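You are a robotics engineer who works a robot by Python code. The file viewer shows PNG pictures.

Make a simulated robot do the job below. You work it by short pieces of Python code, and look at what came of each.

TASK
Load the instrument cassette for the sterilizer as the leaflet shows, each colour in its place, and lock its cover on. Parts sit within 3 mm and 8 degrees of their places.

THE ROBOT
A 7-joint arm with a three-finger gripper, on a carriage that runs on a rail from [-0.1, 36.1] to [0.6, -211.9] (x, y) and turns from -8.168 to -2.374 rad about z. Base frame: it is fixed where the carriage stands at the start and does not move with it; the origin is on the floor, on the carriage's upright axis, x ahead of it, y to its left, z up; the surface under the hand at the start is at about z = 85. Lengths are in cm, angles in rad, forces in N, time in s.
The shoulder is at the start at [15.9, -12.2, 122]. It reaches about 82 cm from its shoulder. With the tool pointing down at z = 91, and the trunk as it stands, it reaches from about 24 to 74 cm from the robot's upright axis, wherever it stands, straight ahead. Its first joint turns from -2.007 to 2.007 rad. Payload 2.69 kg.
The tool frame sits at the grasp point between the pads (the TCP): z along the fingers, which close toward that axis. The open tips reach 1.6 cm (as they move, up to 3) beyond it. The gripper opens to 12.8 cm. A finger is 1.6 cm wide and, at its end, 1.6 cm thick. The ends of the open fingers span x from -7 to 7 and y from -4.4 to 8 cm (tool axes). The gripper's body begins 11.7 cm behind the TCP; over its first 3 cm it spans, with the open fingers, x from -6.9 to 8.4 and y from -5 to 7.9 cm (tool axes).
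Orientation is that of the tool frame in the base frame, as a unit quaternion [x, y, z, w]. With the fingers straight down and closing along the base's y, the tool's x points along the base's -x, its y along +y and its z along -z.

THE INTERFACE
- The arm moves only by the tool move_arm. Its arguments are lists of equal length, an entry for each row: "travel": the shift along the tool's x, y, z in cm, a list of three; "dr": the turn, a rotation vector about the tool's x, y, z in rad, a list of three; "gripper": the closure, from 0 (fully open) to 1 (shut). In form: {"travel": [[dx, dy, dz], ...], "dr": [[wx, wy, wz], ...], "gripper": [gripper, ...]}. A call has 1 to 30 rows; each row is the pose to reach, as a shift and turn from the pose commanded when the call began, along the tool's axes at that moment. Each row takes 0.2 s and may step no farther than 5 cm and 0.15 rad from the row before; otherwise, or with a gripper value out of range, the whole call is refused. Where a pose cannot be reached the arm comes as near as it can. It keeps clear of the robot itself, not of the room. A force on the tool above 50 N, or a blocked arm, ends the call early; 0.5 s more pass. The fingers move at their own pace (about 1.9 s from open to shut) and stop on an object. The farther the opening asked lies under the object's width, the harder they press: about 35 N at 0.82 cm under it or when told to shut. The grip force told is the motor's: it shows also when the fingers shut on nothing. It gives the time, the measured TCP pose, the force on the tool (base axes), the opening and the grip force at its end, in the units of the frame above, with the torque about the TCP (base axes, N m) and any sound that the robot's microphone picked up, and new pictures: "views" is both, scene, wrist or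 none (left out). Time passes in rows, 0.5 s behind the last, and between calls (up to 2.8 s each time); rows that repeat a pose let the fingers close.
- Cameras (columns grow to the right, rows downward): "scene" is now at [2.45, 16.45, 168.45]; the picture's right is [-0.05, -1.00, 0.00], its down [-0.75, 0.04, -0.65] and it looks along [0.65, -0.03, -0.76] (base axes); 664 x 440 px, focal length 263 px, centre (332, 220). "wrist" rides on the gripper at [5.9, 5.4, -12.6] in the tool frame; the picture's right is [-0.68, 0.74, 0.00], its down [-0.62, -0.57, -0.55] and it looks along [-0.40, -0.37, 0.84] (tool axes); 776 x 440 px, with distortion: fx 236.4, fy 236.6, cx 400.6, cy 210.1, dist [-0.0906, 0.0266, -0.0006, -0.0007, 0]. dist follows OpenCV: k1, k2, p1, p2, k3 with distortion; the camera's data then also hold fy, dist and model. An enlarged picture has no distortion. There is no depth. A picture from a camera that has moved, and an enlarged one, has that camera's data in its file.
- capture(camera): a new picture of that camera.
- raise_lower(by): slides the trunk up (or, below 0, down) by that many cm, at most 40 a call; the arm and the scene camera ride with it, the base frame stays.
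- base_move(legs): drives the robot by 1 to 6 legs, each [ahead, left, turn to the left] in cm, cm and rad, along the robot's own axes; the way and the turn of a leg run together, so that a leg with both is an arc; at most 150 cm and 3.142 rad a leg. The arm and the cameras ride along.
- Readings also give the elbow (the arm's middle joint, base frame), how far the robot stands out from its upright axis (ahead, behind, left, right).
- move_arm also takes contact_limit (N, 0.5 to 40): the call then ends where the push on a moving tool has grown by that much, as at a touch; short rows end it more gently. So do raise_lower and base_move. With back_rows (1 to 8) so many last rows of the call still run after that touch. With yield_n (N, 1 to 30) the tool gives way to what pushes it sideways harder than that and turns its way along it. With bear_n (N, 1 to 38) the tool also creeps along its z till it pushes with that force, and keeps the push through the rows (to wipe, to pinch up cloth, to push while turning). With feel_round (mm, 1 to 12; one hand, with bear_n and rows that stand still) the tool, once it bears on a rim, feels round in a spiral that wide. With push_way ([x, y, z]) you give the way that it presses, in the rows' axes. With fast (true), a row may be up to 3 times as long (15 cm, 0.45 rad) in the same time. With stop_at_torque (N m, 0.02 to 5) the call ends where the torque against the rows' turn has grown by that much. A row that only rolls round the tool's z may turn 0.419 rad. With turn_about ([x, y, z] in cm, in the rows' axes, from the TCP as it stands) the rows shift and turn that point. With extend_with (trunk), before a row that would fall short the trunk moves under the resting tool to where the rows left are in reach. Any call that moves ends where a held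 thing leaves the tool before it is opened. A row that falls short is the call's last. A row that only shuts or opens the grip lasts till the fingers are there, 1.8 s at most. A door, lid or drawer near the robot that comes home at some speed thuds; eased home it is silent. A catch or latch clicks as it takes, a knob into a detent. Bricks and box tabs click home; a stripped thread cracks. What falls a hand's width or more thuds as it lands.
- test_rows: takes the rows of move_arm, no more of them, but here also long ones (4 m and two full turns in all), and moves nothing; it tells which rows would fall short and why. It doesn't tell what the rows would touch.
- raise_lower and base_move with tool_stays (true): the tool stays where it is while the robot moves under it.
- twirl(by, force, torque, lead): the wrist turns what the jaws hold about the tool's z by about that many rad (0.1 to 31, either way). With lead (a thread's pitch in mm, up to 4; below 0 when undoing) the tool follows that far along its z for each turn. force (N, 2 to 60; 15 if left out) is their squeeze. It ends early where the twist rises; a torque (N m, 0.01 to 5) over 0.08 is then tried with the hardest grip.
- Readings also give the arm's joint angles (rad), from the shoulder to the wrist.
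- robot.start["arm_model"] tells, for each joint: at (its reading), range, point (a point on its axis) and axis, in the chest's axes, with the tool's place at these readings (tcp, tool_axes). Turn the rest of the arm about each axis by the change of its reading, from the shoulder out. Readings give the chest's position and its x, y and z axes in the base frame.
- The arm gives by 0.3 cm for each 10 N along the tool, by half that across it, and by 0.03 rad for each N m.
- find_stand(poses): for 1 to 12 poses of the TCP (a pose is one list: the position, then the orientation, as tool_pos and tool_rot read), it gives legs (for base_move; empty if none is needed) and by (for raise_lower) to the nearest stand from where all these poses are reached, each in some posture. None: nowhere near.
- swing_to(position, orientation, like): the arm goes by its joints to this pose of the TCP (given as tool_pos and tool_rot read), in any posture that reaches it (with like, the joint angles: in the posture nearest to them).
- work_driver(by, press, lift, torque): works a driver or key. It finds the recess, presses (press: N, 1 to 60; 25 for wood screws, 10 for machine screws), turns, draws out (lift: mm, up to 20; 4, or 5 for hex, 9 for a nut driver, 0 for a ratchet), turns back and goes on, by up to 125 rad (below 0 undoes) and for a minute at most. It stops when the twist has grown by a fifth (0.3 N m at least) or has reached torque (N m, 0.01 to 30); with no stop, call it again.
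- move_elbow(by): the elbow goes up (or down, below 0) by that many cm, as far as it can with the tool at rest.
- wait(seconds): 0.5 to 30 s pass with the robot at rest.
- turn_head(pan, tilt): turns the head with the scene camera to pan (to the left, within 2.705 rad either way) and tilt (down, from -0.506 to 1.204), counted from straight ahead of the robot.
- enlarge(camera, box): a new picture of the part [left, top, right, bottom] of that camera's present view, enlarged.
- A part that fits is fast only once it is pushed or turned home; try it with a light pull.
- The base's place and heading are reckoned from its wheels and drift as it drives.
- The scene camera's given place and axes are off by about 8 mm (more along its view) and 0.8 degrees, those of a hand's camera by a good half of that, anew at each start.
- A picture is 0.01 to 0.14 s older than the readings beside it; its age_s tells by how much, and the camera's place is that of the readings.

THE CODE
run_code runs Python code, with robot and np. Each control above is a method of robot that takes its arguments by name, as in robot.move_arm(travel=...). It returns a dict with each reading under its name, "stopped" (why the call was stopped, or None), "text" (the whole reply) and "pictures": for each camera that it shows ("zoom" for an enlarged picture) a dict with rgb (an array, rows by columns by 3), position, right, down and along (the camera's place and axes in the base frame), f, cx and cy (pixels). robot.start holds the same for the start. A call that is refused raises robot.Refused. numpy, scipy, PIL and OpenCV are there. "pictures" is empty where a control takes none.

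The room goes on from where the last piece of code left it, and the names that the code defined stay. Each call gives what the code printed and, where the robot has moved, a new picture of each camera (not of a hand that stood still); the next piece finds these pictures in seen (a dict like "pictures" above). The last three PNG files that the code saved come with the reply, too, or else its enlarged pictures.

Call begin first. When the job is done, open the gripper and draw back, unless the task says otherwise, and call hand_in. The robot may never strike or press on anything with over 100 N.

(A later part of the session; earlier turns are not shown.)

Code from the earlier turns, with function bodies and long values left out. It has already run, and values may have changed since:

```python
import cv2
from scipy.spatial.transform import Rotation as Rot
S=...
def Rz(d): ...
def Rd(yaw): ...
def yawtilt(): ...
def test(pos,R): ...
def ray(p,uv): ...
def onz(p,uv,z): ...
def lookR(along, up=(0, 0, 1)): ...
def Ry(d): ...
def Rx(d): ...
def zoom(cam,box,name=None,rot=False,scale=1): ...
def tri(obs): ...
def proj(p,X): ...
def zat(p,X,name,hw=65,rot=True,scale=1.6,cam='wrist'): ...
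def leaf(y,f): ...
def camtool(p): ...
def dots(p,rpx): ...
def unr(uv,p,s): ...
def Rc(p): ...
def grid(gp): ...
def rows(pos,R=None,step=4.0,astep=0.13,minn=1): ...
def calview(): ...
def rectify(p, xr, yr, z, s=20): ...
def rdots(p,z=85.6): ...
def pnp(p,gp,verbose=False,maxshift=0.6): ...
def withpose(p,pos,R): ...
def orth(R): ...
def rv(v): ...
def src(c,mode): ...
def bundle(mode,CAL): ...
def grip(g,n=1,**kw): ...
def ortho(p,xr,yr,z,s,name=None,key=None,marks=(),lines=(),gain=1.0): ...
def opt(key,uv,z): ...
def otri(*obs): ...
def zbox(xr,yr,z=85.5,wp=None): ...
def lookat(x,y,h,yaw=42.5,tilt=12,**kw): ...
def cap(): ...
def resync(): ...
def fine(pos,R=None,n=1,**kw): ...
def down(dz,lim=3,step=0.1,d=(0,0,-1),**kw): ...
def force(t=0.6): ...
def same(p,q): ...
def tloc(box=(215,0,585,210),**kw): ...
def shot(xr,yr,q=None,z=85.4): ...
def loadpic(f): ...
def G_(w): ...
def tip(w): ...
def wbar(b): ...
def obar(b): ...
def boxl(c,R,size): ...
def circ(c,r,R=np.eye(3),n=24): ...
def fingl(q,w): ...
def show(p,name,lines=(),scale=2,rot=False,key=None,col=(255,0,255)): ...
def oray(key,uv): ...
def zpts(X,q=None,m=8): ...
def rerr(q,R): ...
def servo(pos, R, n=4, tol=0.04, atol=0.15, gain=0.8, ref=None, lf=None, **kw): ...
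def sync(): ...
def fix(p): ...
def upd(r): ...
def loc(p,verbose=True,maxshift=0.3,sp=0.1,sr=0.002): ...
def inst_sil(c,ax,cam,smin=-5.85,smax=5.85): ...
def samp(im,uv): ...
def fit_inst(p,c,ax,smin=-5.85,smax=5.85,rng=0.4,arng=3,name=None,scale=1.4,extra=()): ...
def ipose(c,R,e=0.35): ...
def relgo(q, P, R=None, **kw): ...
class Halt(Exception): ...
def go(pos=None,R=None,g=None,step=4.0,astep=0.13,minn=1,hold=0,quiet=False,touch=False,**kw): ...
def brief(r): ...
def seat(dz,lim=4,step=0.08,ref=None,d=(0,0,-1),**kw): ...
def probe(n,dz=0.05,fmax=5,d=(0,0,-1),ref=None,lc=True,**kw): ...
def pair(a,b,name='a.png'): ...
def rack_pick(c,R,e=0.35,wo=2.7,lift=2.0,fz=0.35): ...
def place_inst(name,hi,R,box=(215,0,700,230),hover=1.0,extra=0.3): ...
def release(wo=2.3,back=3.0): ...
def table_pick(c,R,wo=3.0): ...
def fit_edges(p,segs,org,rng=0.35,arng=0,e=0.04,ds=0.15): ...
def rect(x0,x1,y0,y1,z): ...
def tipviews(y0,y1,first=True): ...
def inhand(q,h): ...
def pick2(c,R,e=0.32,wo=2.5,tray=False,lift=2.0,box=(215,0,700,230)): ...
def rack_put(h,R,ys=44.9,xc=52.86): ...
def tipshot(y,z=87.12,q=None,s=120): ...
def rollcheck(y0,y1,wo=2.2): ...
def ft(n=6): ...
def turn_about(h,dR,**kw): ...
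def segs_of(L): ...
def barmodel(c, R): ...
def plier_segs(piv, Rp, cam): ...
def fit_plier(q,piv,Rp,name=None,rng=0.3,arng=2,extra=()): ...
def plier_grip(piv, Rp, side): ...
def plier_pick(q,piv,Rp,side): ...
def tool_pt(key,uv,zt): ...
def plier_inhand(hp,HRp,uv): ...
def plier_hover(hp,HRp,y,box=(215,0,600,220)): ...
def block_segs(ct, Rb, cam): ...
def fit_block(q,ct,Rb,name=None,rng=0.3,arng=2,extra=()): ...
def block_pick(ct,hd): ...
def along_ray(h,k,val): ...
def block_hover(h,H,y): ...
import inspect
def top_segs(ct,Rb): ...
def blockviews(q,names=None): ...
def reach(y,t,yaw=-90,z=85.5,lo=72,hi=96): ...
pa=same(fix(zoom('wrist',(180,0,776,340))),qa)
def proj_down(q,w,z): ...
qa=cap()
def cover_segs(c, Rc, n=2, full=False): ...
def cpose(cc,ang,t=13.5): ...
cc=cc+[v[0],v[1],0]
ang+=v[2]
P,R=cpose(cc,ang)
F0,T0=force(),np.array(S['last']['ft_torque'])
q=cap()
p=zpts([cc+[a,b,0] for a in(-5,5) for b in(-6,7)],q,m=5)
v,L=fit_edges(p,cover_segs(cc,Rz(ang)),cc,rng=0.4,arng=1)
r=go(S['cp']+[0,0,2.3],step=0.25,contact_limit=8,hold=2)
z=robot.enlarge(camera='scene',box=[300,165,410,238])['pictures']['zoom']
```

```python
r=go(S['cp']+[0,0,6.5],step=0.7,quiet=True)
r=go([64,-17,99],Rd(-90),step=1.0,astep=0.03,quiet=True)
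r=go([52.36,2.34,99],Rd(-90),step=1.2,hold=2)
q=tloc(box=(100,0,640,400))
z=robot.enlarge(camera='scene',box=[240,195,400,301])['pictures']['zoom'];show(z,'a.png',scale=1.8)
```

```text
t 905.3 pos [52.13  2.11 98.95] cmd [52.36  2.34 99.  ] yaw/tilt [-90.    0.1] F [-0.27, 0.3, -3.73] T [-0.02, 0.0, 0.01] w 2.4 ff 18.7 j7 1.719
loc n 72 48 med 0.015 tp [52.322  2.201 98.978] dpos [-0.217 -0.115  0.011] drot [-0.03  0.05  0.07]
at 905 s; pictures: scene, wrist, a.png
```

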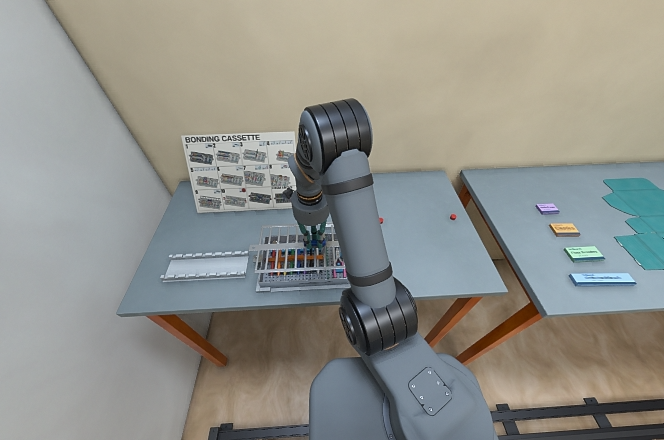

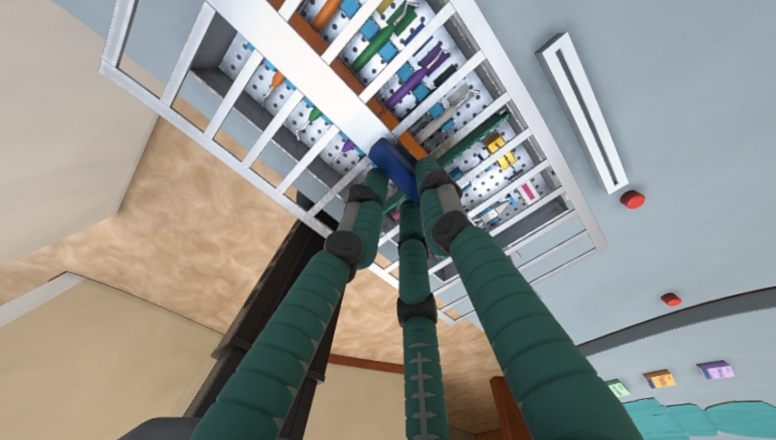

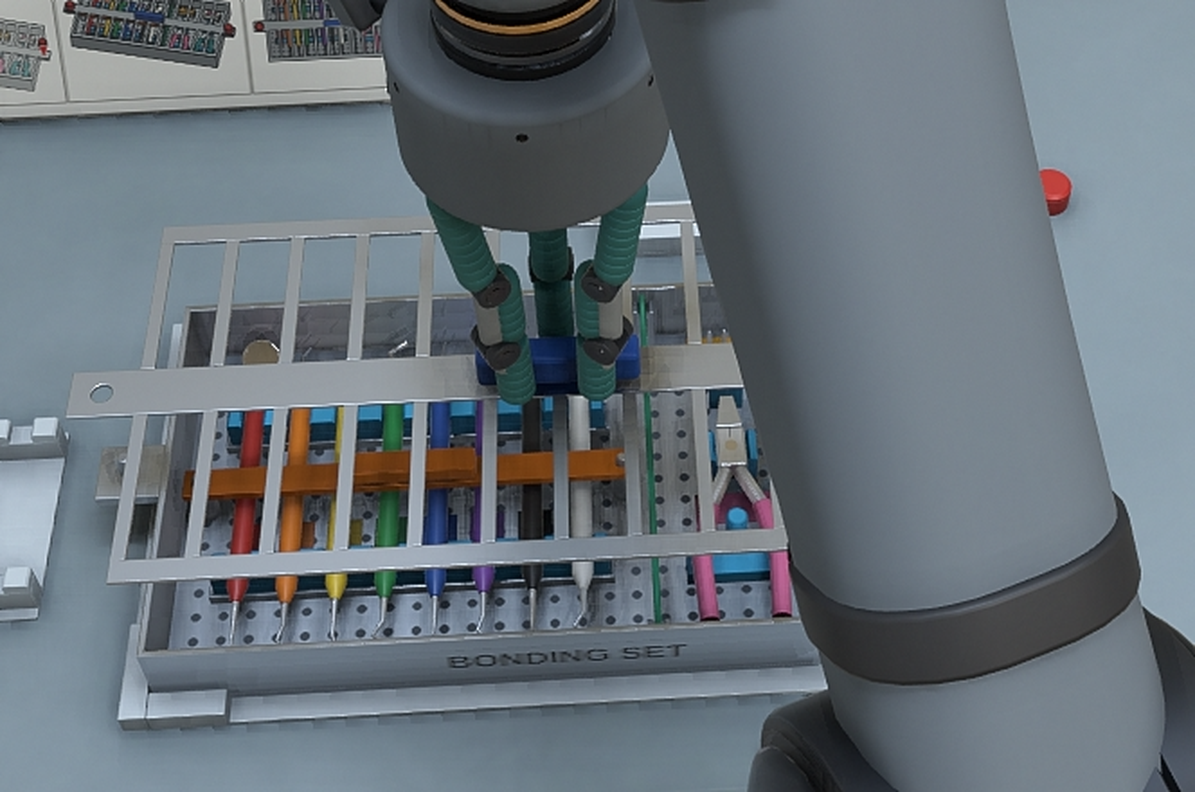

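```python
from scipy.optimize import least_squares
CM=dict(pitch=2.95,hw=9.3,sw=1.0,bw=0.3,cw=1.2,hl=18.0)
def cover_edges(m=CM):
    E=[] # (a,b,outward normal)
    for s in(-1,1):
        for i in range(-6,7):
            y=i*m['pitch']
            for e in(-1,1): E.append(([s*1.5,y+e*m['bw'],0],[s*(m['hw']-m['sw']-0.3),y+e*m['bw'],0],[0,e,0]))
            if i<6:
                E.append(([s*m['cw'],y+0.55,0],[s*m['cw'],y+2.4,0],[s,0,0]))
                E.append(([s*(m['hw']-m['sw']),y+0.55,0],[s*(m['hw']-m['sw']),y+2.4,0],[-s,0,0]))
        for i in range(-6,6): E.append(([s*m['hw'],i*2.95+0.2,0],[s*m['hw'],i*2.95+2.75,0],[s,0,0]))
    return [tuple(np.array(x,float) for x in e) for e in E]
def cover_pts(m=CM,n=5):
    X=[];N=[]
    for a,b,nn in cover_edges(m):
        k=n*2 if abs(nn[1])>0 else n//2+1
        for t in (np.arange(k)+.5)/k: X.append(a+t*(b-a));N.append(nn)
    return np.array(X),np.array(N)
def cover_fit(pics,c,Rc,srs=(0.3,0.2,0.12,0.08),free=(),m=None,verbose=True):
    m=dict(m or CM);c=np.array(c,float)
    ims=[cv2.GaussianBlur(np.sqrt(np.asarray(p['rgb']).astype(np.float32)),(0,0),0.8) for p in pics]
    for sr in srs:
        X,N=cover_pts(m);Xw=c+X@Rc.T;Nw=N@Rc.T;obs=[]
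        for p,im in zip(pics,ims):
            H,W=im.shape[:2];uv=proj(p,Xw);dep=(Xw-p['position'])@p['along']
            ok=(dep>2)&(uv[:,0]>20)&(uv[:,0]<W-20)&(uv[:,1]>20)&(uv[:,1]<H-20)&(((Xw-p['position'])*Nw).sum(1)>0)
            idx=np.where(ok)[0]
            if len(idx)==0: continue
            ts=np.linspace(-sr,sr,25)
            pr=np.stack([samp(im,proj(p,Xw[idx]+t*Nw[idx])) for t in ts],1)
            inn=samp(im,proj(p,Xw[idx]-0.25*Nw[idx]))**2
            g=np.linalg.norm(pr[:,2:]-pr[:,:-2],axis=2);j=g.argmax(1);gm=g.max(1)
            good=(gm>0.35)&(j>0)&(j<g.shape[1]-1)&(inn.min(1)>85)&(np.ptp(inn,axis=1)<45)
            for i,jj,gg,gd in zip(idx,j,g,good):
                if not gd: continue
                d=0.5*(gg[jj-1]-gg[jj+1])/(gg[jj-1]-2*gg[jj]+gg[jj+1]-1e-9);t=ts[jj+1]+d*(ts[1]-ts[0])
                Y=Xw[i]+t*Nw[i];T=np.cross(Rc[:,2],Nw[i]);nn=np.cross(T,Y-p['position']);obs.append((i,nn/np.linalg.norm(nn),p['position']))
        I=np.array([o[0] for o in obs]);NN=np.array([o[1] for o in obs]);CC=np.array([o[2] for o in obs])
        def res(v):
            mm=dict(m)
            for k,x in zip(free,v[6:]): mm[k]+=x
            XX=cover_pts(mm)[0] if free else X
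            Y=c+v[:3]+XX[I]@(rv(v[3:6])@Rc).T;return ((Y-CC)*NN).sum(1)
        o=least_squares(res,np.zeros(6+len(free)),loss='cauchy',f_scale=sr/6);v=o.x;c=c+v[:3];Rc=rv(v[3:6])@Rc
        for k,x in zip(free,v[6:]): m[k]+=x
        if verbose: print('sr',sr,'n',len(I),'med',round(np.median(np.abs(o.fun)),3),'c',np.round(c,3),'rot',np.round(np.degrees(Rot.from_matrix(Rc).as_rotvec()),2),{k:round(m[k],3) for k in free})
    return c,Rc,m
def cover_lines(c,Rc,m=CM): return [[c+Rc@a,c+Rc@b] for a,b,n in cover_edges(m)]
q=tloc(box=(100,0,640,400),verbose=False)
CB=[(90,0,400,230),(330,0,620,220),(330,150,620,350),(220,120,450,300)]
pics=[same(fix(zoom('wrist',b)),q) for b in CB]
c0=q['tp']+q['tR']@[0,0.48,3.5];R0=q['tR']@Rd(-90).T
show(same(fix(zoom('wrist',(80,0,640,360))),q),'b.png',cover_lines(c0,R0),scale=1.6)
c1,R1,m1=cover_fit(pics,c0,R0,srs=(0.5,0.4,0.3,0.2,0.12,0.08))
show(same(fix(zoom('wrist',(80,0,640,360))),q),'a.png',cover_lines(c1,R1),scale=1.6)
```

```text
sr 0.5 n 412 med 0.018 c [52.782  2.146 95.358] rot [ 0.04  0.77 -0.09] {}
sr 0.4 n 414 med 0.015 c [52.793  2.146 95.358] rot [ 0.06  0.83 -0.1 ] {}
sr 0.3 n 406 med 0.015 c [52.795  2.147 95.357] rot [ 0.05  0.86 -0.11] {}
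sr 0.2 n 395 med 0.012 c [52.809  2.147 95.364] rot [ 0.05  0.87 -0.09] {}
sr 0.12 n 372 med 0.01 c [52.822  2.149 95.377] rot [ 0.06  0.81 -0.06] {}
sr 0.08 n 329 med 0.009 c [52.837  2.153 95.39 ] rot [ 0.06  0.77 -0.01] {}
at 905 s; pictures: b.png, a.png
```

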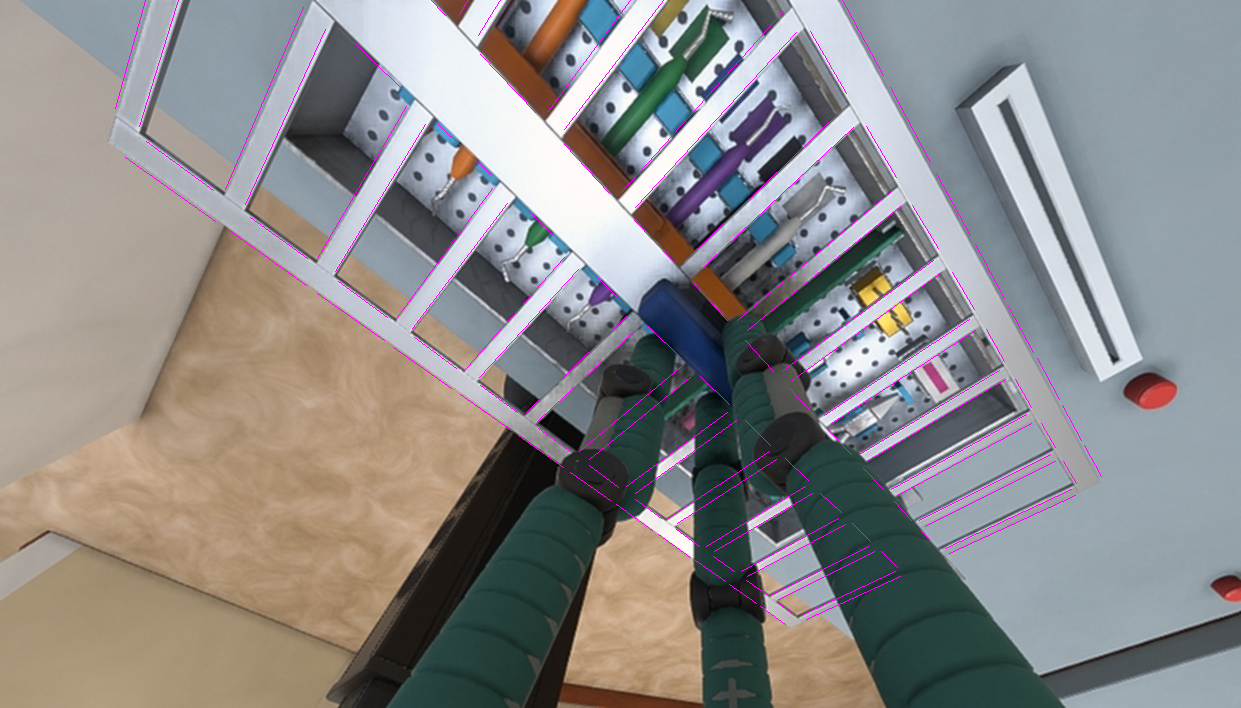

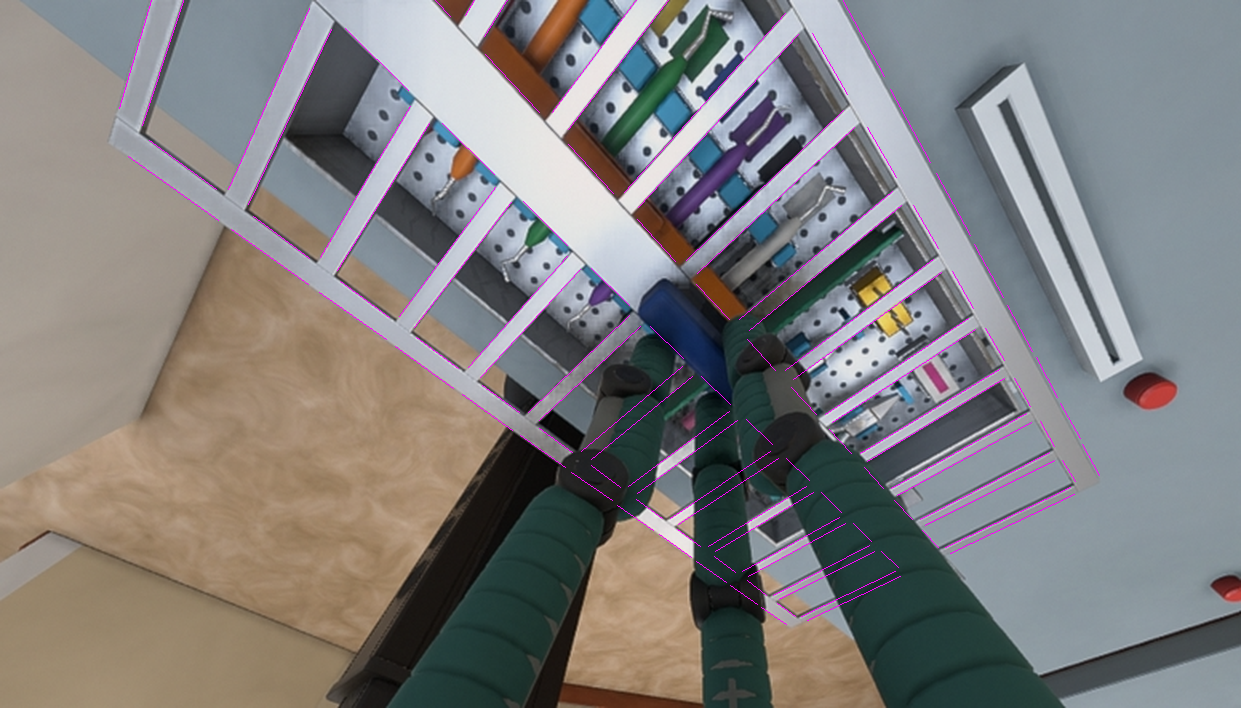

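```python
c1,R1,m1=cover_fit(pics,c1,R1,srs=(0.2,0.15,0.12,0.1,0.1),free=('hw','sw','cw'))
CM.update(m1)
hc=q['tR'].T@(c1-q['tp']);HC=q['tR'].T@R1;print(hc)
CT=np.array([52.855,2.34,89.5])
R=HC.T;P=CT-R@hc;print(P)
BC=(200,0,640,260)
r=relgo(q,P+[0,0,2.3],R,step=0.5,contact_limit=3,hold=1)
q=servo(P+[0,0,2.3],R,ref=hc,n=3,tol=0.05,atol=0.15,box=BC)
pics=[same(fix(zoom('wrist',b)),q) for b in CB]
c1,R1,m1=cover_fit(pics,q['tp']+q['tR']@hc,q['tR']@HC,srs=(0.15,0.1))
z=robot.enlarge(camera='scene',box=[235,235,300,278])['pictures']['zoom'];show(z,'a.png',scale=1.5)
```

```text
sr 0.2 n 397 med 0.008 c [52.783  2.151 95.385] rot [ 0.08  0.78 -0.02] {'hw': np.float64(9.247), 'sw': np.float64(-2.785), 'cw': np.float64(1.15)}
sr 0.15 n 304 med 0.008 c [52.794  2.15  95.382] rot [ 0.09  0.9  -0.03] {'hw': np.float64(9.243), 'sw': np.float64(1.174), 'cw': np.float64(1.161)}
sr 0.12 n 379 med 0.009 c [52.794  2.151 95.385] rot [ 0.08  0.9  -0.03] {'hw': np.float64(9.242), 'sw': np.float64(-1464.794), 'cw': np.float64(1.162)}
sr 0.1 n 80 med 0.0 c [ 57.375   4.852 111.116] rot [ 0.08 78.36  0.03] {'hw': np.float64(-0.0), 'sw': np.float64(-1464.794), 'cw': np.float64(-0.0)}
Traceback (most recent call last):
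  File "code131", line 1, in <module>
    c1,R1,m1=cover_fit(pics,c1,R1,srs=(0.2,0.15,0.12,0.1,0.1),free=('hw','sw','cw'))
             ~~~~~~~~~^^^^^^^^^^^^^^^^^^^^^^^^^^^^^^^^^^^^^^^^^^^^^^^^^^^^^^^^^^^^^^
  File "code130", line 45, in cover_fit
    o=least_squares(res,np.zeros(6+len(free)),loss='cauchy',f_scale=sr/6);v=o.x;c=c+v[:3];Rc=rv(v[3:6])@Rc
  File "code130", line 44, in res
    Y=c+v[:3]+XX[I]@(rv(v[3:6])@Rc).T;return ((Y-CC)*NN).sum(1)
              ~~^^^
IndexError: arrays used as indices must be of integer (or boolean) type
at 905 s; pictures: none, as the robot has not moved
```

```python
CM.update(hw=9.245,cw=1.16,sw=1.0)
c1,R1,m1=cover_fit(pics,[52.79,2.15,95.385],rv(np.radians([0.08,0.9,-0.03])),srs=(0.15,0.1,0.1),free=('hw','cw'))
CM.update(m1)
hc=q['tR'].T@(c1-q['tp']);HC=q['tR'].T@R1;print(hc)
CT=np.array([52.855,2.34,89.5])
R=HC.T;P=CT-R@hc;print(P)
BC=(200,0,640,260)
r=relgo(q,P+[0,0,2.3],R,step=0.5,contact_limit=3,hold=1)
q=servo(P+[0,0,2.3],R,ref=hc,n=3,tol=0.05,atol=0.15,box=BC)
pics=[same(fix(zoom('wrist',b)),q) for b in CB]
c1,R1,m1=cover_fit(pics,q['tp']+q['tR']@hc,q['tR']@HC,srs=(0.15,0.1))
z=robot.enlarge(camera='scene',box=[235,235,300,278])['pictures']['zoom'];show(z,'a.png',scale=1.5)
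```

```text
sr 0.15 n 391 med 0.009 c [52.786  2.15  95.386] rot [ 0.07  0.8  -0.03] {'hw': np.float64(9.245), 'cw': np.float64(1.153)}
sr 0.1 n 365 med 0.008 c [52.787  2.151 95.391] rot [ 0.06  0.8  -0.02] {'hw': np.float64(9.242), 'cw': np.float64(1.152)}
sr 0.1 n 361 med 0.009 c [52.787  2.151 95.391] rot [ 0.06  0.81 -0.02] {'hw': np.float64(9.242), 'cw': np.float64(1.152)}
[-0.06   0.48   3.587]
[52.335  2.394 93.082]
t 907.4 pos [52.24  2.19 95.25] cmd [52.38  2.53 95.4 ] yaw/tilt [-90.    0.7] F [-0.4, -0.2, -2.3] T [-0.01, 0.01, 0.01] w 2.4 ff 19.3 j7 1.772
  servo 0 err [ 0.008 -0.064  0.029] rot [ 0.02 -0.04 -0.03] nd 33
  servo 1 err [-0.062  0.016  0.014] rot [ 0.02 -0.1  -0.  ] nd 35
  servo 2 err [ 0.03  -0.01   0.002] rot [ 0.03 -0.07 -0.05] nd 36
sr 0.15 n 404 med 0.008 c [52.889  2.33  91.804] rot [ 0.03 -0.04 -0.04] {}
sr 0.1 n 376 med 0.008 c [52.891  2.33  91.803] rot [ 0.03 -0.01 -0.04] {}
at 909 s; pictures: scene, wrist, a.png
```

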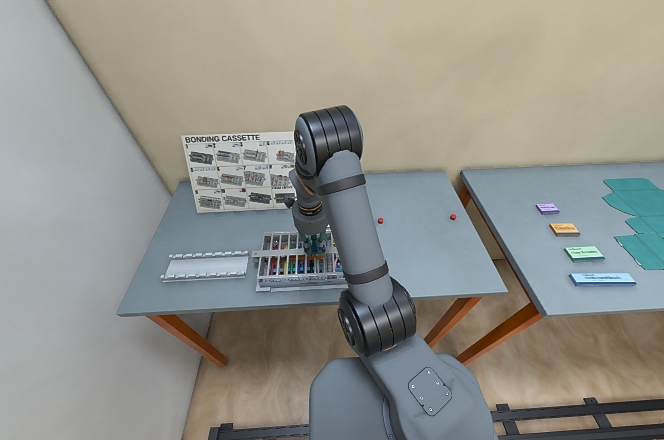

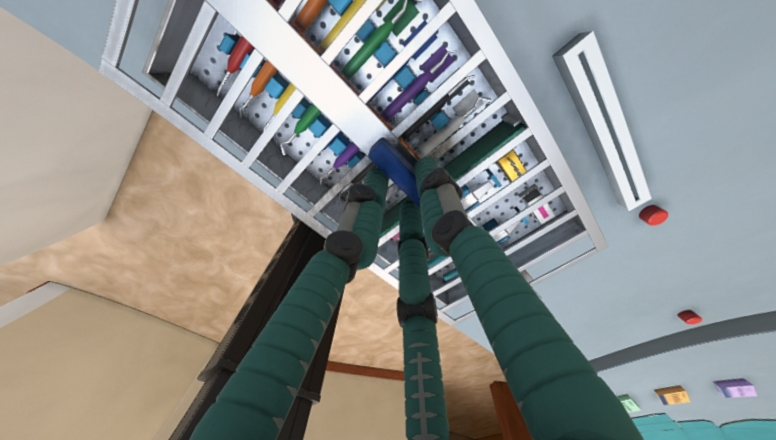

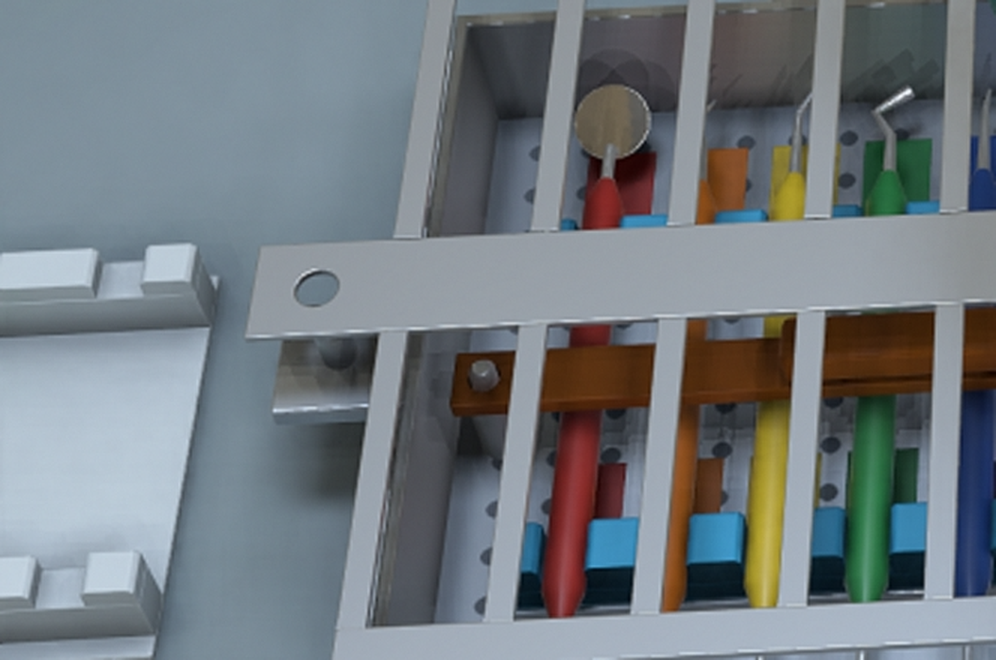

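```python
r=go(S['cp']-[0.02,0,0.95],step=0.12,contact_limit=2.5,hold=1,touch=True)
q=tloc(box=BC,verbose=False);print(q['tp']+q['tR']@hc,rerr(q,R),q['nd'],force())
z=robot.enlarge(camera='scene',box=[245,246,275,266])['pictures']['zoom'];show(z,'a.png',scale=1.3)
```

```text
t 910.6 pos [52.33  2.41 94.35] cmd [52.41  2.57 94.42] yaw/tilt [-90.    0.7] F [-0.2, -0.1, -3.4] T [0.03, 0.03, 0.01] w 2.4 ff 18.7 j7 1.784
[52.877  2.452 90.776] [-0.013 -0.045 -0.088] 36 [-0.04  0.05 -3.69]
at 911 s; pictures: scene, wrist, a.png
```

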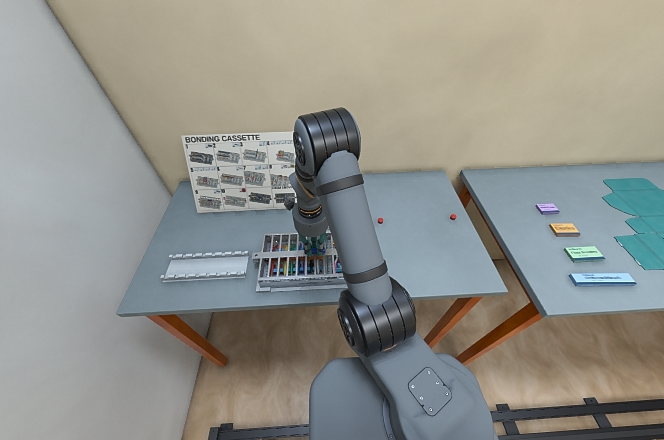

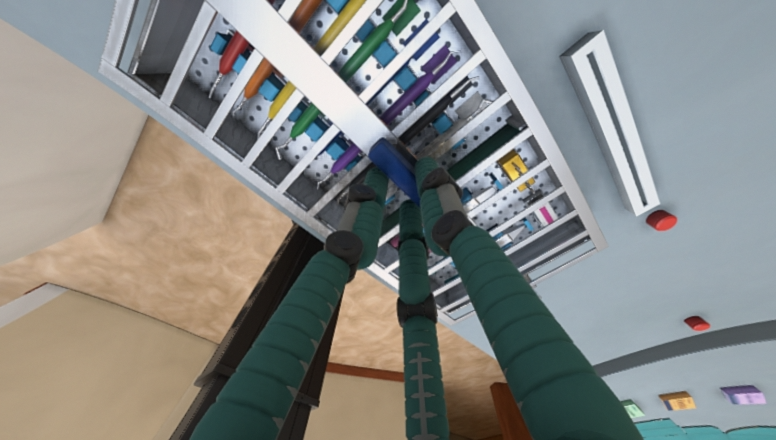

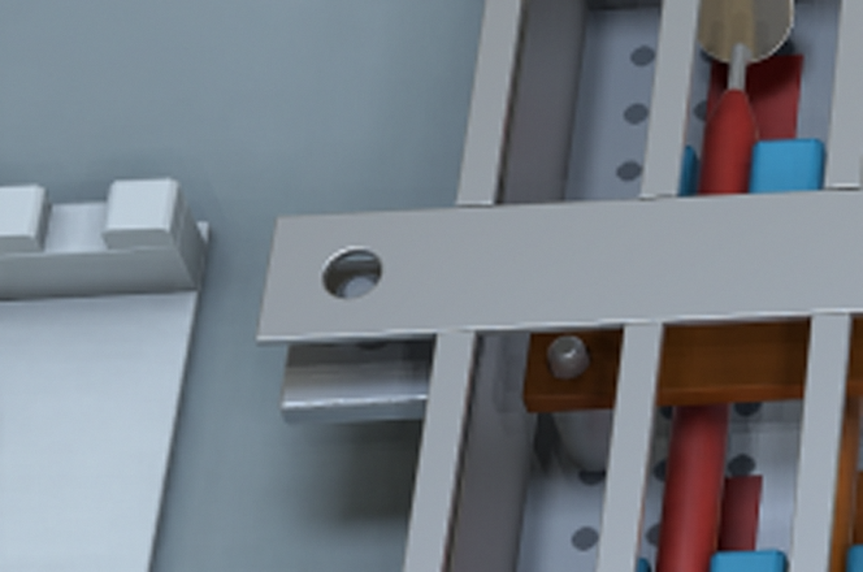

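```python
r=go(S['cp']-[0.0,0.07,0],quiet=True)
q=seat(1.4,2.5,ref=hc,box=BC)
pics=[same(fix(zoom('wrist',b)),q) for b in CB]
c1,R1,m1=cover_fit(pics,q['tp']+q['tR']@hc,q['tR']@HC,srs=(0.15,0.1))
z=robot.enlarge(camera='scene',box=[245,246,275,266])['pictures']['zoom'];show(z,'a.png',scale=1.3)
```

```text
ref at [52.823  2.318 89.475] F [ 0.29  0.14 -2.48] T [0.09, 0.09, 0.02] nd 28
sr 0.15 n 407 med 0.007 c [52.84   2.319 89.485] rot [ 0.04 -0.04  0.01] {}
sr 0.1 n 402 med 0.007 c [52.835  2.32  89.483] rot [ 0.04 -0.05  0.01] {}
at 916 s; pictures: scene, wrist, a.png
```

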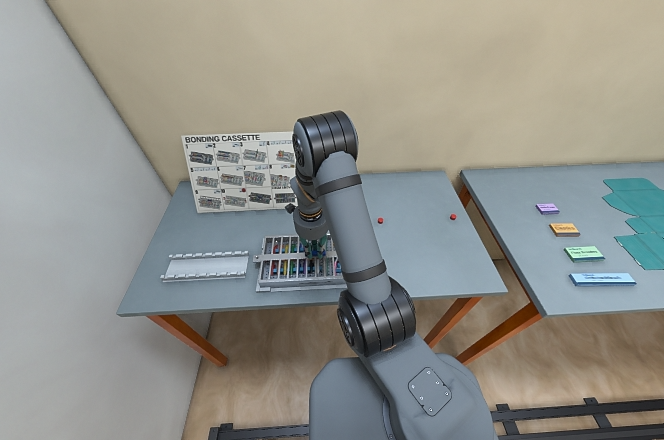

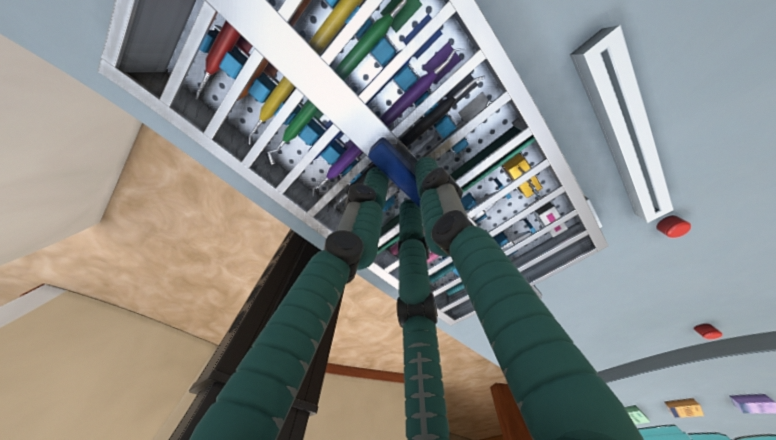

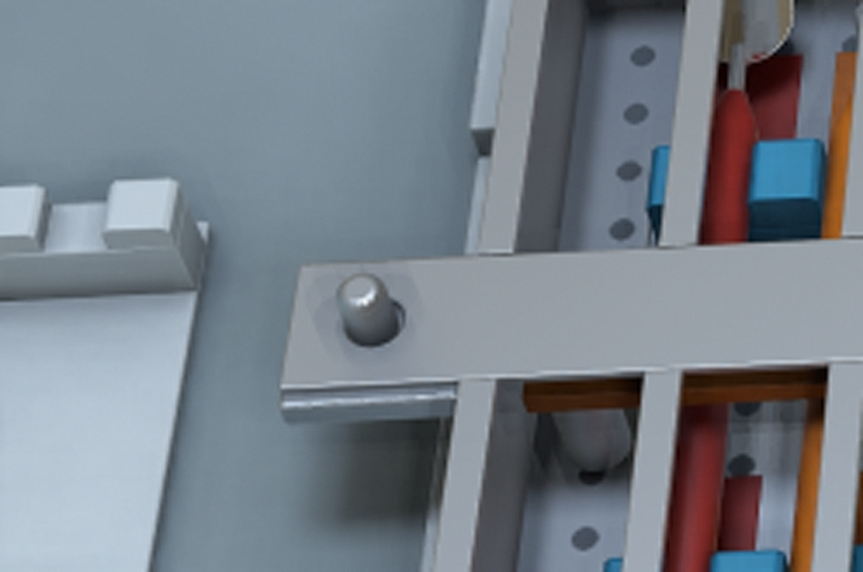

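```python
q=probe(8,0.05,4,ref=hc,box=BC)
r=go(S['cp']+[0,0,0.1],quiet=True,hold=2);print(r['mean force'])
r=grip(G_(3.6),2);brief(r)
r=go(S['cp']+[0,0,2.5],step=0.3,contact_limit=3,quiet=True)
r=go(S['cp']+[0,0,5],g=G_(9),step=1,quiet=True,hold=2)
q=tloc(box=BC,verbose=False);pics=[same(fix(zoom('wrist',b)),q) for b in [(130,0,400,230),(330,0,620,220),(330,150,620,350)]]
c1,R1,m1=cover_fit(pics,[52.84,2.33,89.48],np.eye(3),srs=(0.25,0.15,0.1))
show(same(fix(zoom('wrist',(100,0,640,360))),q),'a.png',cover_lines(c1,R1),scale=1.6)
```

```text
cmd [52.41  2.5  92.97] at [52.84  2.33 89.42] F [-0.31  0.69 -2.87] T [-0.07, 0.02, 0.0]
cmd [52.41  2.5  92.92] at [52.84  2.32 89.42] F [ 0.1  -0.23 -0.18] T [-0.24, 0.0, -0.08]
cmd [52.41  2.5  92.87] at [52.83  2.31 89.43] F [-0.24 -0.1   0.19] T [0.18, 0.07, 0.07]
cmd [52.41  2.5  92.82] at [52.82  2.32 89.43] F [-0.07 -0.15  2.77] T [-0.19, 0.05, -0.01]
cmd [52.41  2.5  92.77] at [52.82  2.32 89.43] F [ 0.2  -0.17  5.38] T [0.21, 0.01, 0.02]
[0.1, 0.17, 2.68]
t 922.3 pos [52.27  2.36 92.89] cmd [52.41  2.5  92.87] yaw/tilt [-89.8   0.6] F [-0.19, -0.23, -0.55] T [0.01, 0.02, -0.05] w 3.6 ff 0.0 j7 1.791
sr 0.25 n 446 med 0.012 c [52.779  2.328 89.437] rot [-0.14 -0.04  0.09] {}
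sr 0.15 n 433 med 0.011 c [52.78   2.329 89.435] rot [-0.19  0.02  0.08] {}
sr 0.1 n 405 med 0.011 c [52.777  2.33  89.443] rot [-0.21 -0.02  0.08] {}
at 926 s; pictures: scene, wrist, a.png
```

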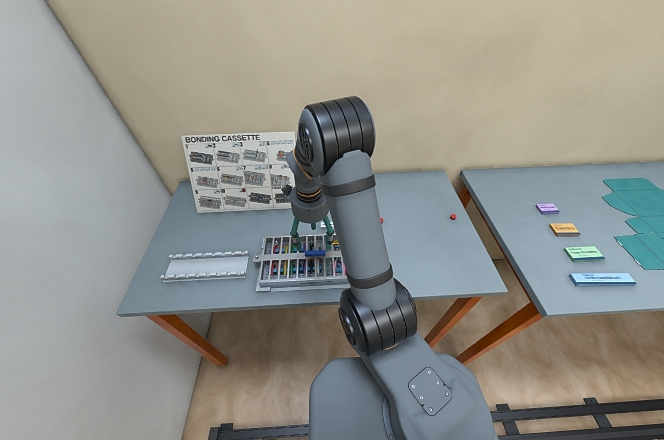

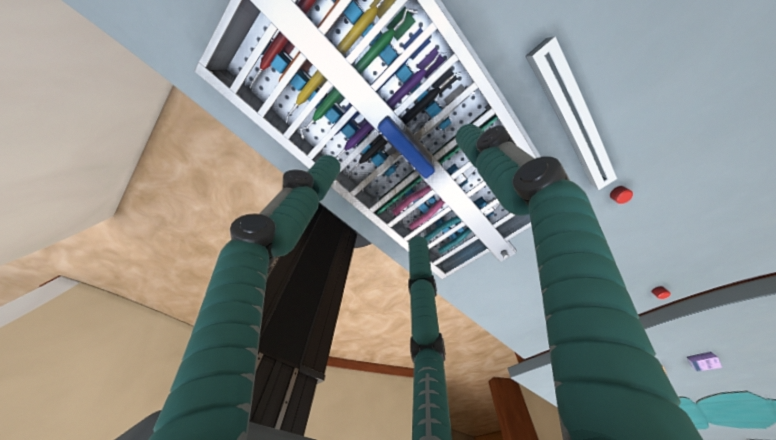

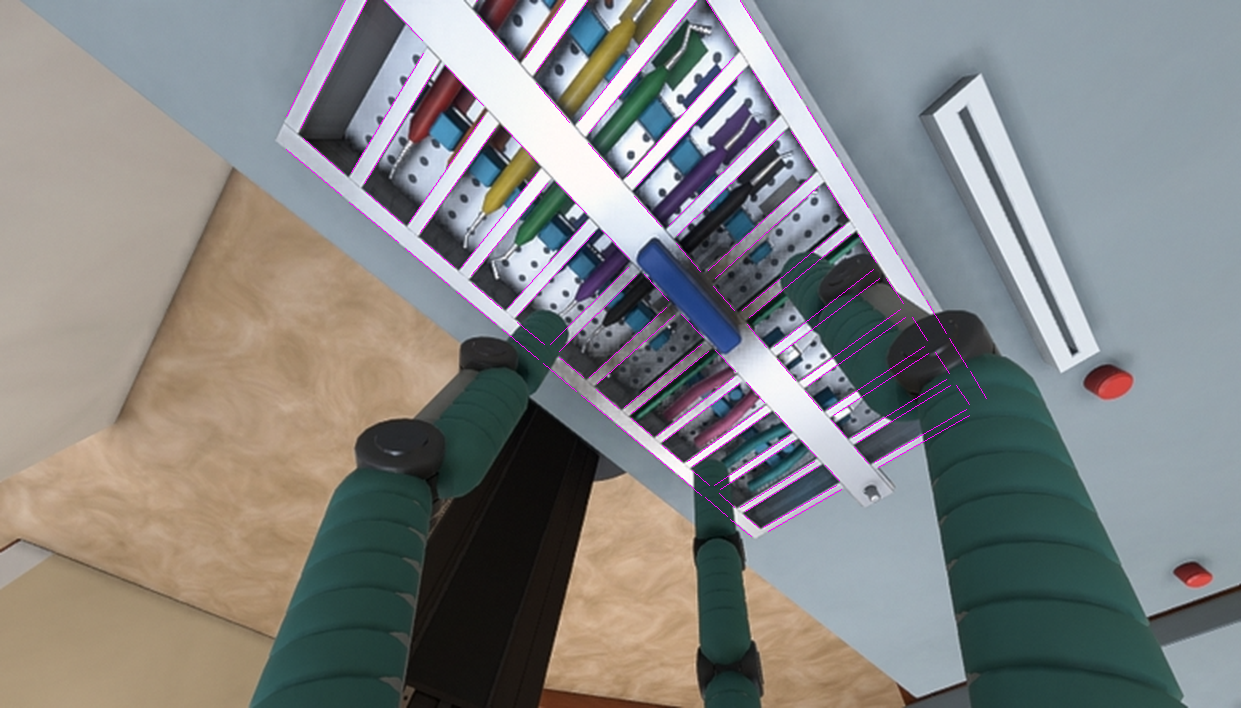

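```python
r=go([66,-20,98],Rd(-90),quiet=True)
r=go([69.8,-23.4,93],Rd(-90),g=G_(6),step=2,quiet=True,hold=2)
qa=cap();cA=np.array([69.8,-23.4,86.5])
pa=zpts([cA+[a,b,z] for a in(-2,2) for b in(-2,2) for z in(0,-1.6)],qa,m=5);show(pa,'a.png',scale=1.3,key='h');print(pa['position'])
z=robot.enlarge(camera='scene',box=[190,160,305,215])['pictures']['zoom'];show(z,'b.png',scale=2)
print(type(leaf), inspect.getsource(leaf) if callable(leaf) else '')
```

```text
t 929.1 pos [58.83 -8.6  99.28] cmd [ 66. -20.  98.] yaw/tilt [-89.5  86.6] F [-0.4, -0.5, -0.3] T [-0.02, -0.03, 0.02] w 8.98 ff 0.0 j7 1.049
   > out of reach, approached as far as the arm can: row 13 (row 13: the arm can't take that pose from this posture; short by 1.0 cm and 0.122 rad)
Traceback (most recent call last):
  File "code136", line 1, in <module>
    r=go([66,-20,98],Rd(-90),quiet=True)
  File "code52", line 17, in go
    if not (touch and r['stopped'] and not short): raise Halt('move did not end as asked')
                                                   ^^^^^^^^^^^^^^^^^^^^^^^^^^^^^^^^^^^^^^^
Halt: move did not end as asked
at 929 s; pictures: scene, wrist
```

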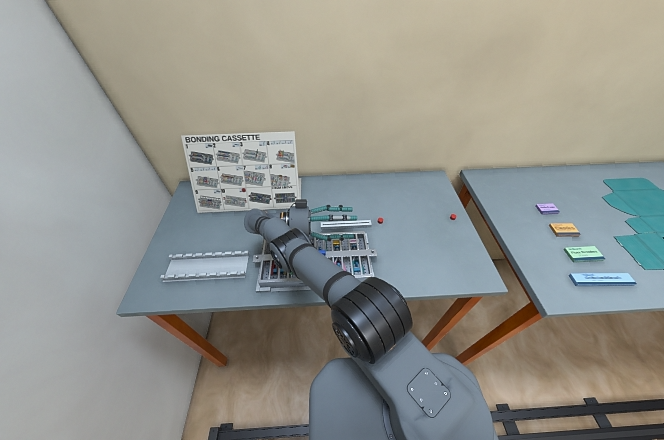

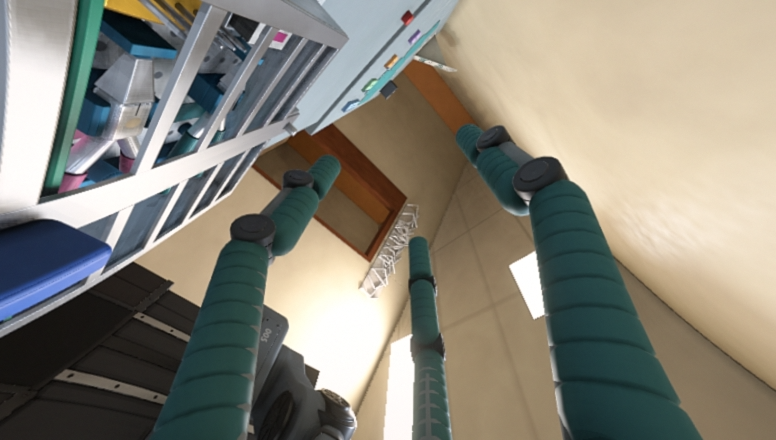

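```python
import types
print(R0)
used={}
def names(co):
    s=set(co.co_names)
    for c in co.co_consts:
        if isinstance(c,types.CodeType): s|=names(c)
    return s
G=globals()
for k,f in list(G.items()):
    if isinstance(f,types.FunctionType) and f.__globals__ is G:
        for n in names(f.__code__):
            if n in G and not callable(G[n]) and not isinstance(G[n],types.ModuleType): used.setdefault(n,[]).append(k)
for n,v in used.items(): print(n,v[:6])
print(S['last']['text'])
z=robot.enlarge(camera='scene',box=[230,180,400,293])['pictures']['zoom'];show(z,'a.png',scale=1.8)
```

```text
[[ 1.    -0.002  0.003]
 [ 0.002  1.    -0.003]
 [-0.003  0.003  1.   ]]
W ['upd', 'fix']
S ['upd', 'brief', 'yawtilt', 'rows', 'test', 'go']
R0 ['Rd']
robot ['test', 'go', 'zoom', 'calview', 'grip', 'zbox']
Ctool ['lookR', 'fix', 'loc']
Ctool0 ['camtool', 'bundle']
ctool0 ['camtool', 'bundle']
GI ['grid']
CAL ['calview']
x ['pnp', 'bundle', 'loc', 'fit_inst', 'fit_edges', 'cover_fit']
gp0 ['bundle']
ctool ['fix', 'lookat', 'loc', 'inhand', 'along_ray']
FONT ['ortho']
IM ['ortho', '_oray', 'tipviews']
PV ['oray', 'f', 'show', 'tool_pt']
GP ['loc']
HR ['inst_sil']
OI ['ipose', 'rack_pick', 'table_pick']
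WI ['ipose', 'rack_pick', 'table_pick', 'inhand', 'pick2']
SL ['place_inst']
YM ['inhand', 'pick2']
PR ['plier_segs', 'plier_grip', 'plier_pick']
VB ['blockviews']
CM ['cover_fit']
time_s: 929.1
tool_pos: [58.83, -8.6, 99.28]
tool_rot: [0.514, 0.515, -0.481, 0.489]
force: [-0.4, -0.5, -0.3]
ft_torque: [-0.02, -0.03, 0.02]
gripper_width: 8.98
finger_force: 0.0
joint angles: [-0.621, 0.007, 1.848, 0.281, -2.372, 2.758, 1.049]
elbow: [40.93, 7.22, 110.21]
out of reach, approached as far as the arm can: row 13 (row 13: the arm can't take that pose from this posture; short by 1.0 cm and 0.122 rad)
joints allow a turn about the tool's z of: [2.094, -4.189]
trunk travel left (down, up): [-83.1, 15.9]
robot x, y, heading: [-0.24, -17.2, -0.011]
stands out: [66.4, 21.8, 74.3, 215.9]
chest position: [0.01, -17.07, 121.32]
chest axes: [[1.0, -0.0073, -0.0001], [0.0073, 1.0, -0.0001], [0.0001, 0.0001, 1.0]]
head pan, tilt: [-0.051, 0.857]
at 929 s; pictures: a.png
```

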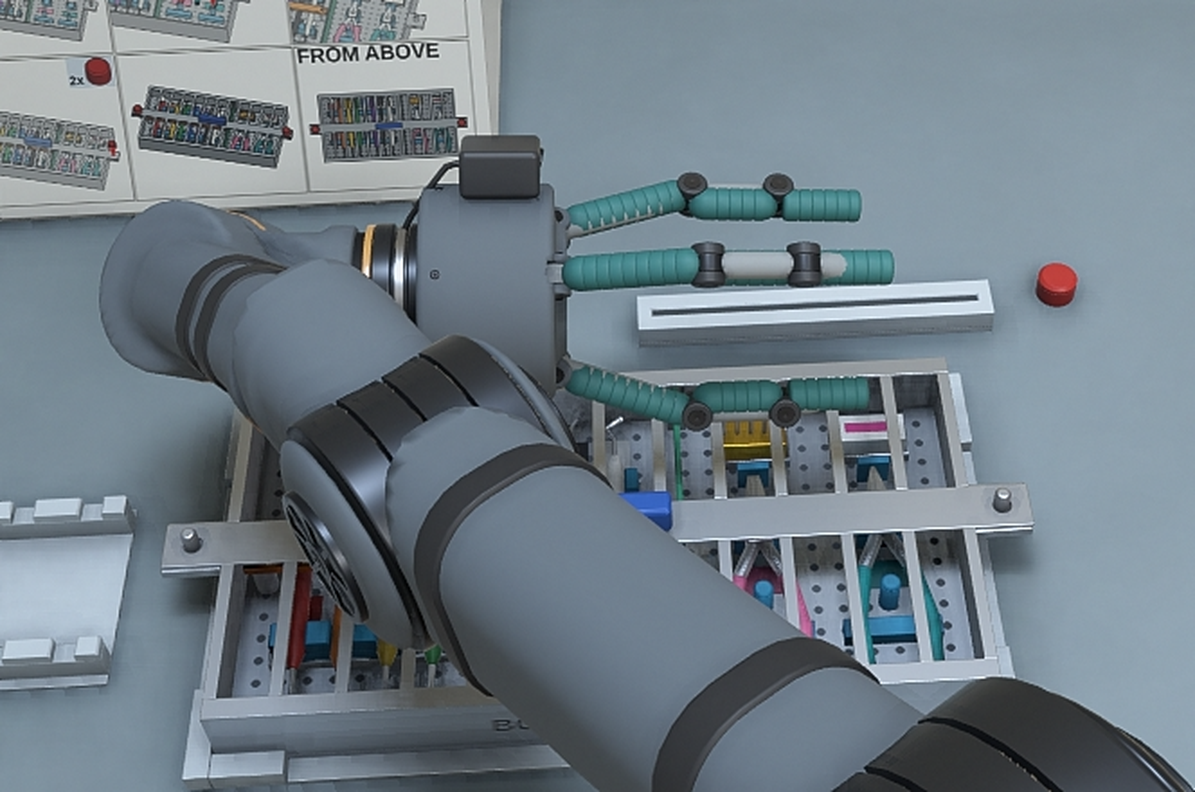

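```python
R0=np.diag([-1.,1.,-1.])
def Rd(yaw): return Rz(yaw)@np.diag([-1.,1.,-1.])
print(Rd(-90))
r=upd(robot.raise_lower(by=10));resync();brief(r)
print(S['cp'],S['cR'])
test([52.4,2.5,110.3],Rd(-90))
```

```text
[[-0.  1.  0.]
 [ 1.  0.  0.]
 [ 0.  0. -1.]]
t 930.9 pos [ 58.8   -8.49 109.13] cmd [ 58.83  -8.47 109.02] yaw/tilt [-89.4  86.7] F [-1.3, -0.9, -0.3] T [-0.02, 0.03, 0.0] w 8.98 ff 0.0 j7 1.031
[ 58.829  -8.471 109.017] [[ 0.007  1.     0.006]
 [ 0.058  0.005 -0.998]
 [-0.998  0.007 -0.058]]
every row is in reach
at 931 s; pictures: scene, wrist
```

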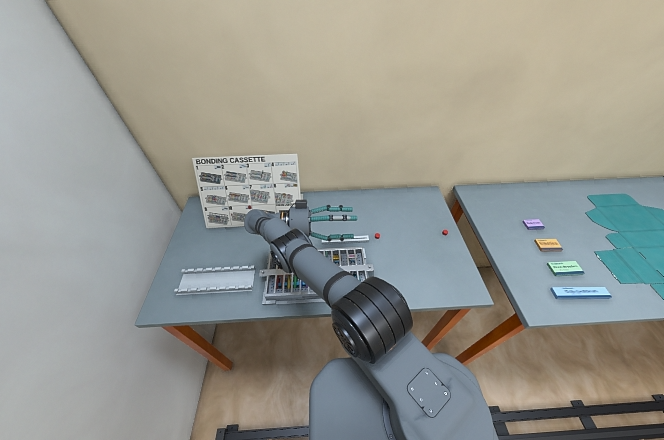

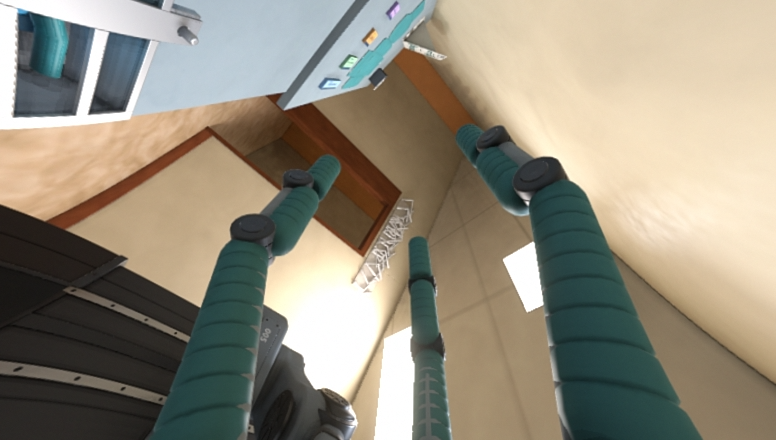

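```python
r=go([52.4,2.5,110.3],Rd(-90),step=1.5,astep=0.08,hold=1)
print(S['last']['joint angles'],S['last']['elbow'])
r=upd(robot.raise_lower(by=-10));resync();brief(r)
r=go([52.4,2.5,100.3],Rd(-90),hold=2)
q=tloc(box=BC);pics=[same(fix(zoom('wrist',b)),q) for b in [(130,0,400,230),(330,0,620,220),(330,150,620,350)]]
c1,R1,m1=cover_fit(pics,[52.84,2.33,89.48],np.eye(3),srs=(0.25,0.15,0.1))
show(same(fix(zoom('wrist',(100,0,640,360))),q),'a.png',cover_lines(c1,R1),scale=1.6)
```

```text
t 935.2 pos [ 52.47   2.41 110.4 ] cmd [ 52.4   2.5 110.3] yaw/tilt [-89.8   0.3] F [-0.3, 0.4, -0.8] T [0.01, 0.01, -0.01] w 8.98 ff 0.2 j7 1.342
[-1.487, 1.393, 0.827, 1.325, -0.316, 1.154, 1.342] [30.73, 0.28, 148.24]
t 936.9 pos [ 52.38   2.3  100.58] cmd [ 52.4    2.52 100.55] yaw/tilt [-89.8   0.4] F [-0.4, 0.9, 0.0] T [0.0, 0.01, 0.01] w 8.98 ff 0.0 j7 1.335
t 937.6 pos [ 52.46   2.34 100.32] cmd [ 52.4   2.5 100.3] yaw/tilt [-90.    0.3] F [0.3, -0.41, -0.11] T [0.02, -0.01, -0.01] w 8.98 ff 0.0 j7 1.332
loc n 64 37 med 0.018 tp [ 52.425   2.485 100.296] dpos [-0.112  0.018  0.001] drot [-0.17 -0.05  0.18]
sr 0.25 n 456 med 0.011 c [52.78   2.325 89.444] rot [-0.12 -0.05  0.08] {}
sr 0.15 n 448 med 0.01 c [52.781  2.328 89.441] rot [-0.18  0.02  0.08] {}
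sr 0.1 n 428 med 0.009 c [52.781  2.328 89.449] rot [-0.2  -0.03  0.07] {}
at 938 s; pictures: scene, wrist, a.png
```

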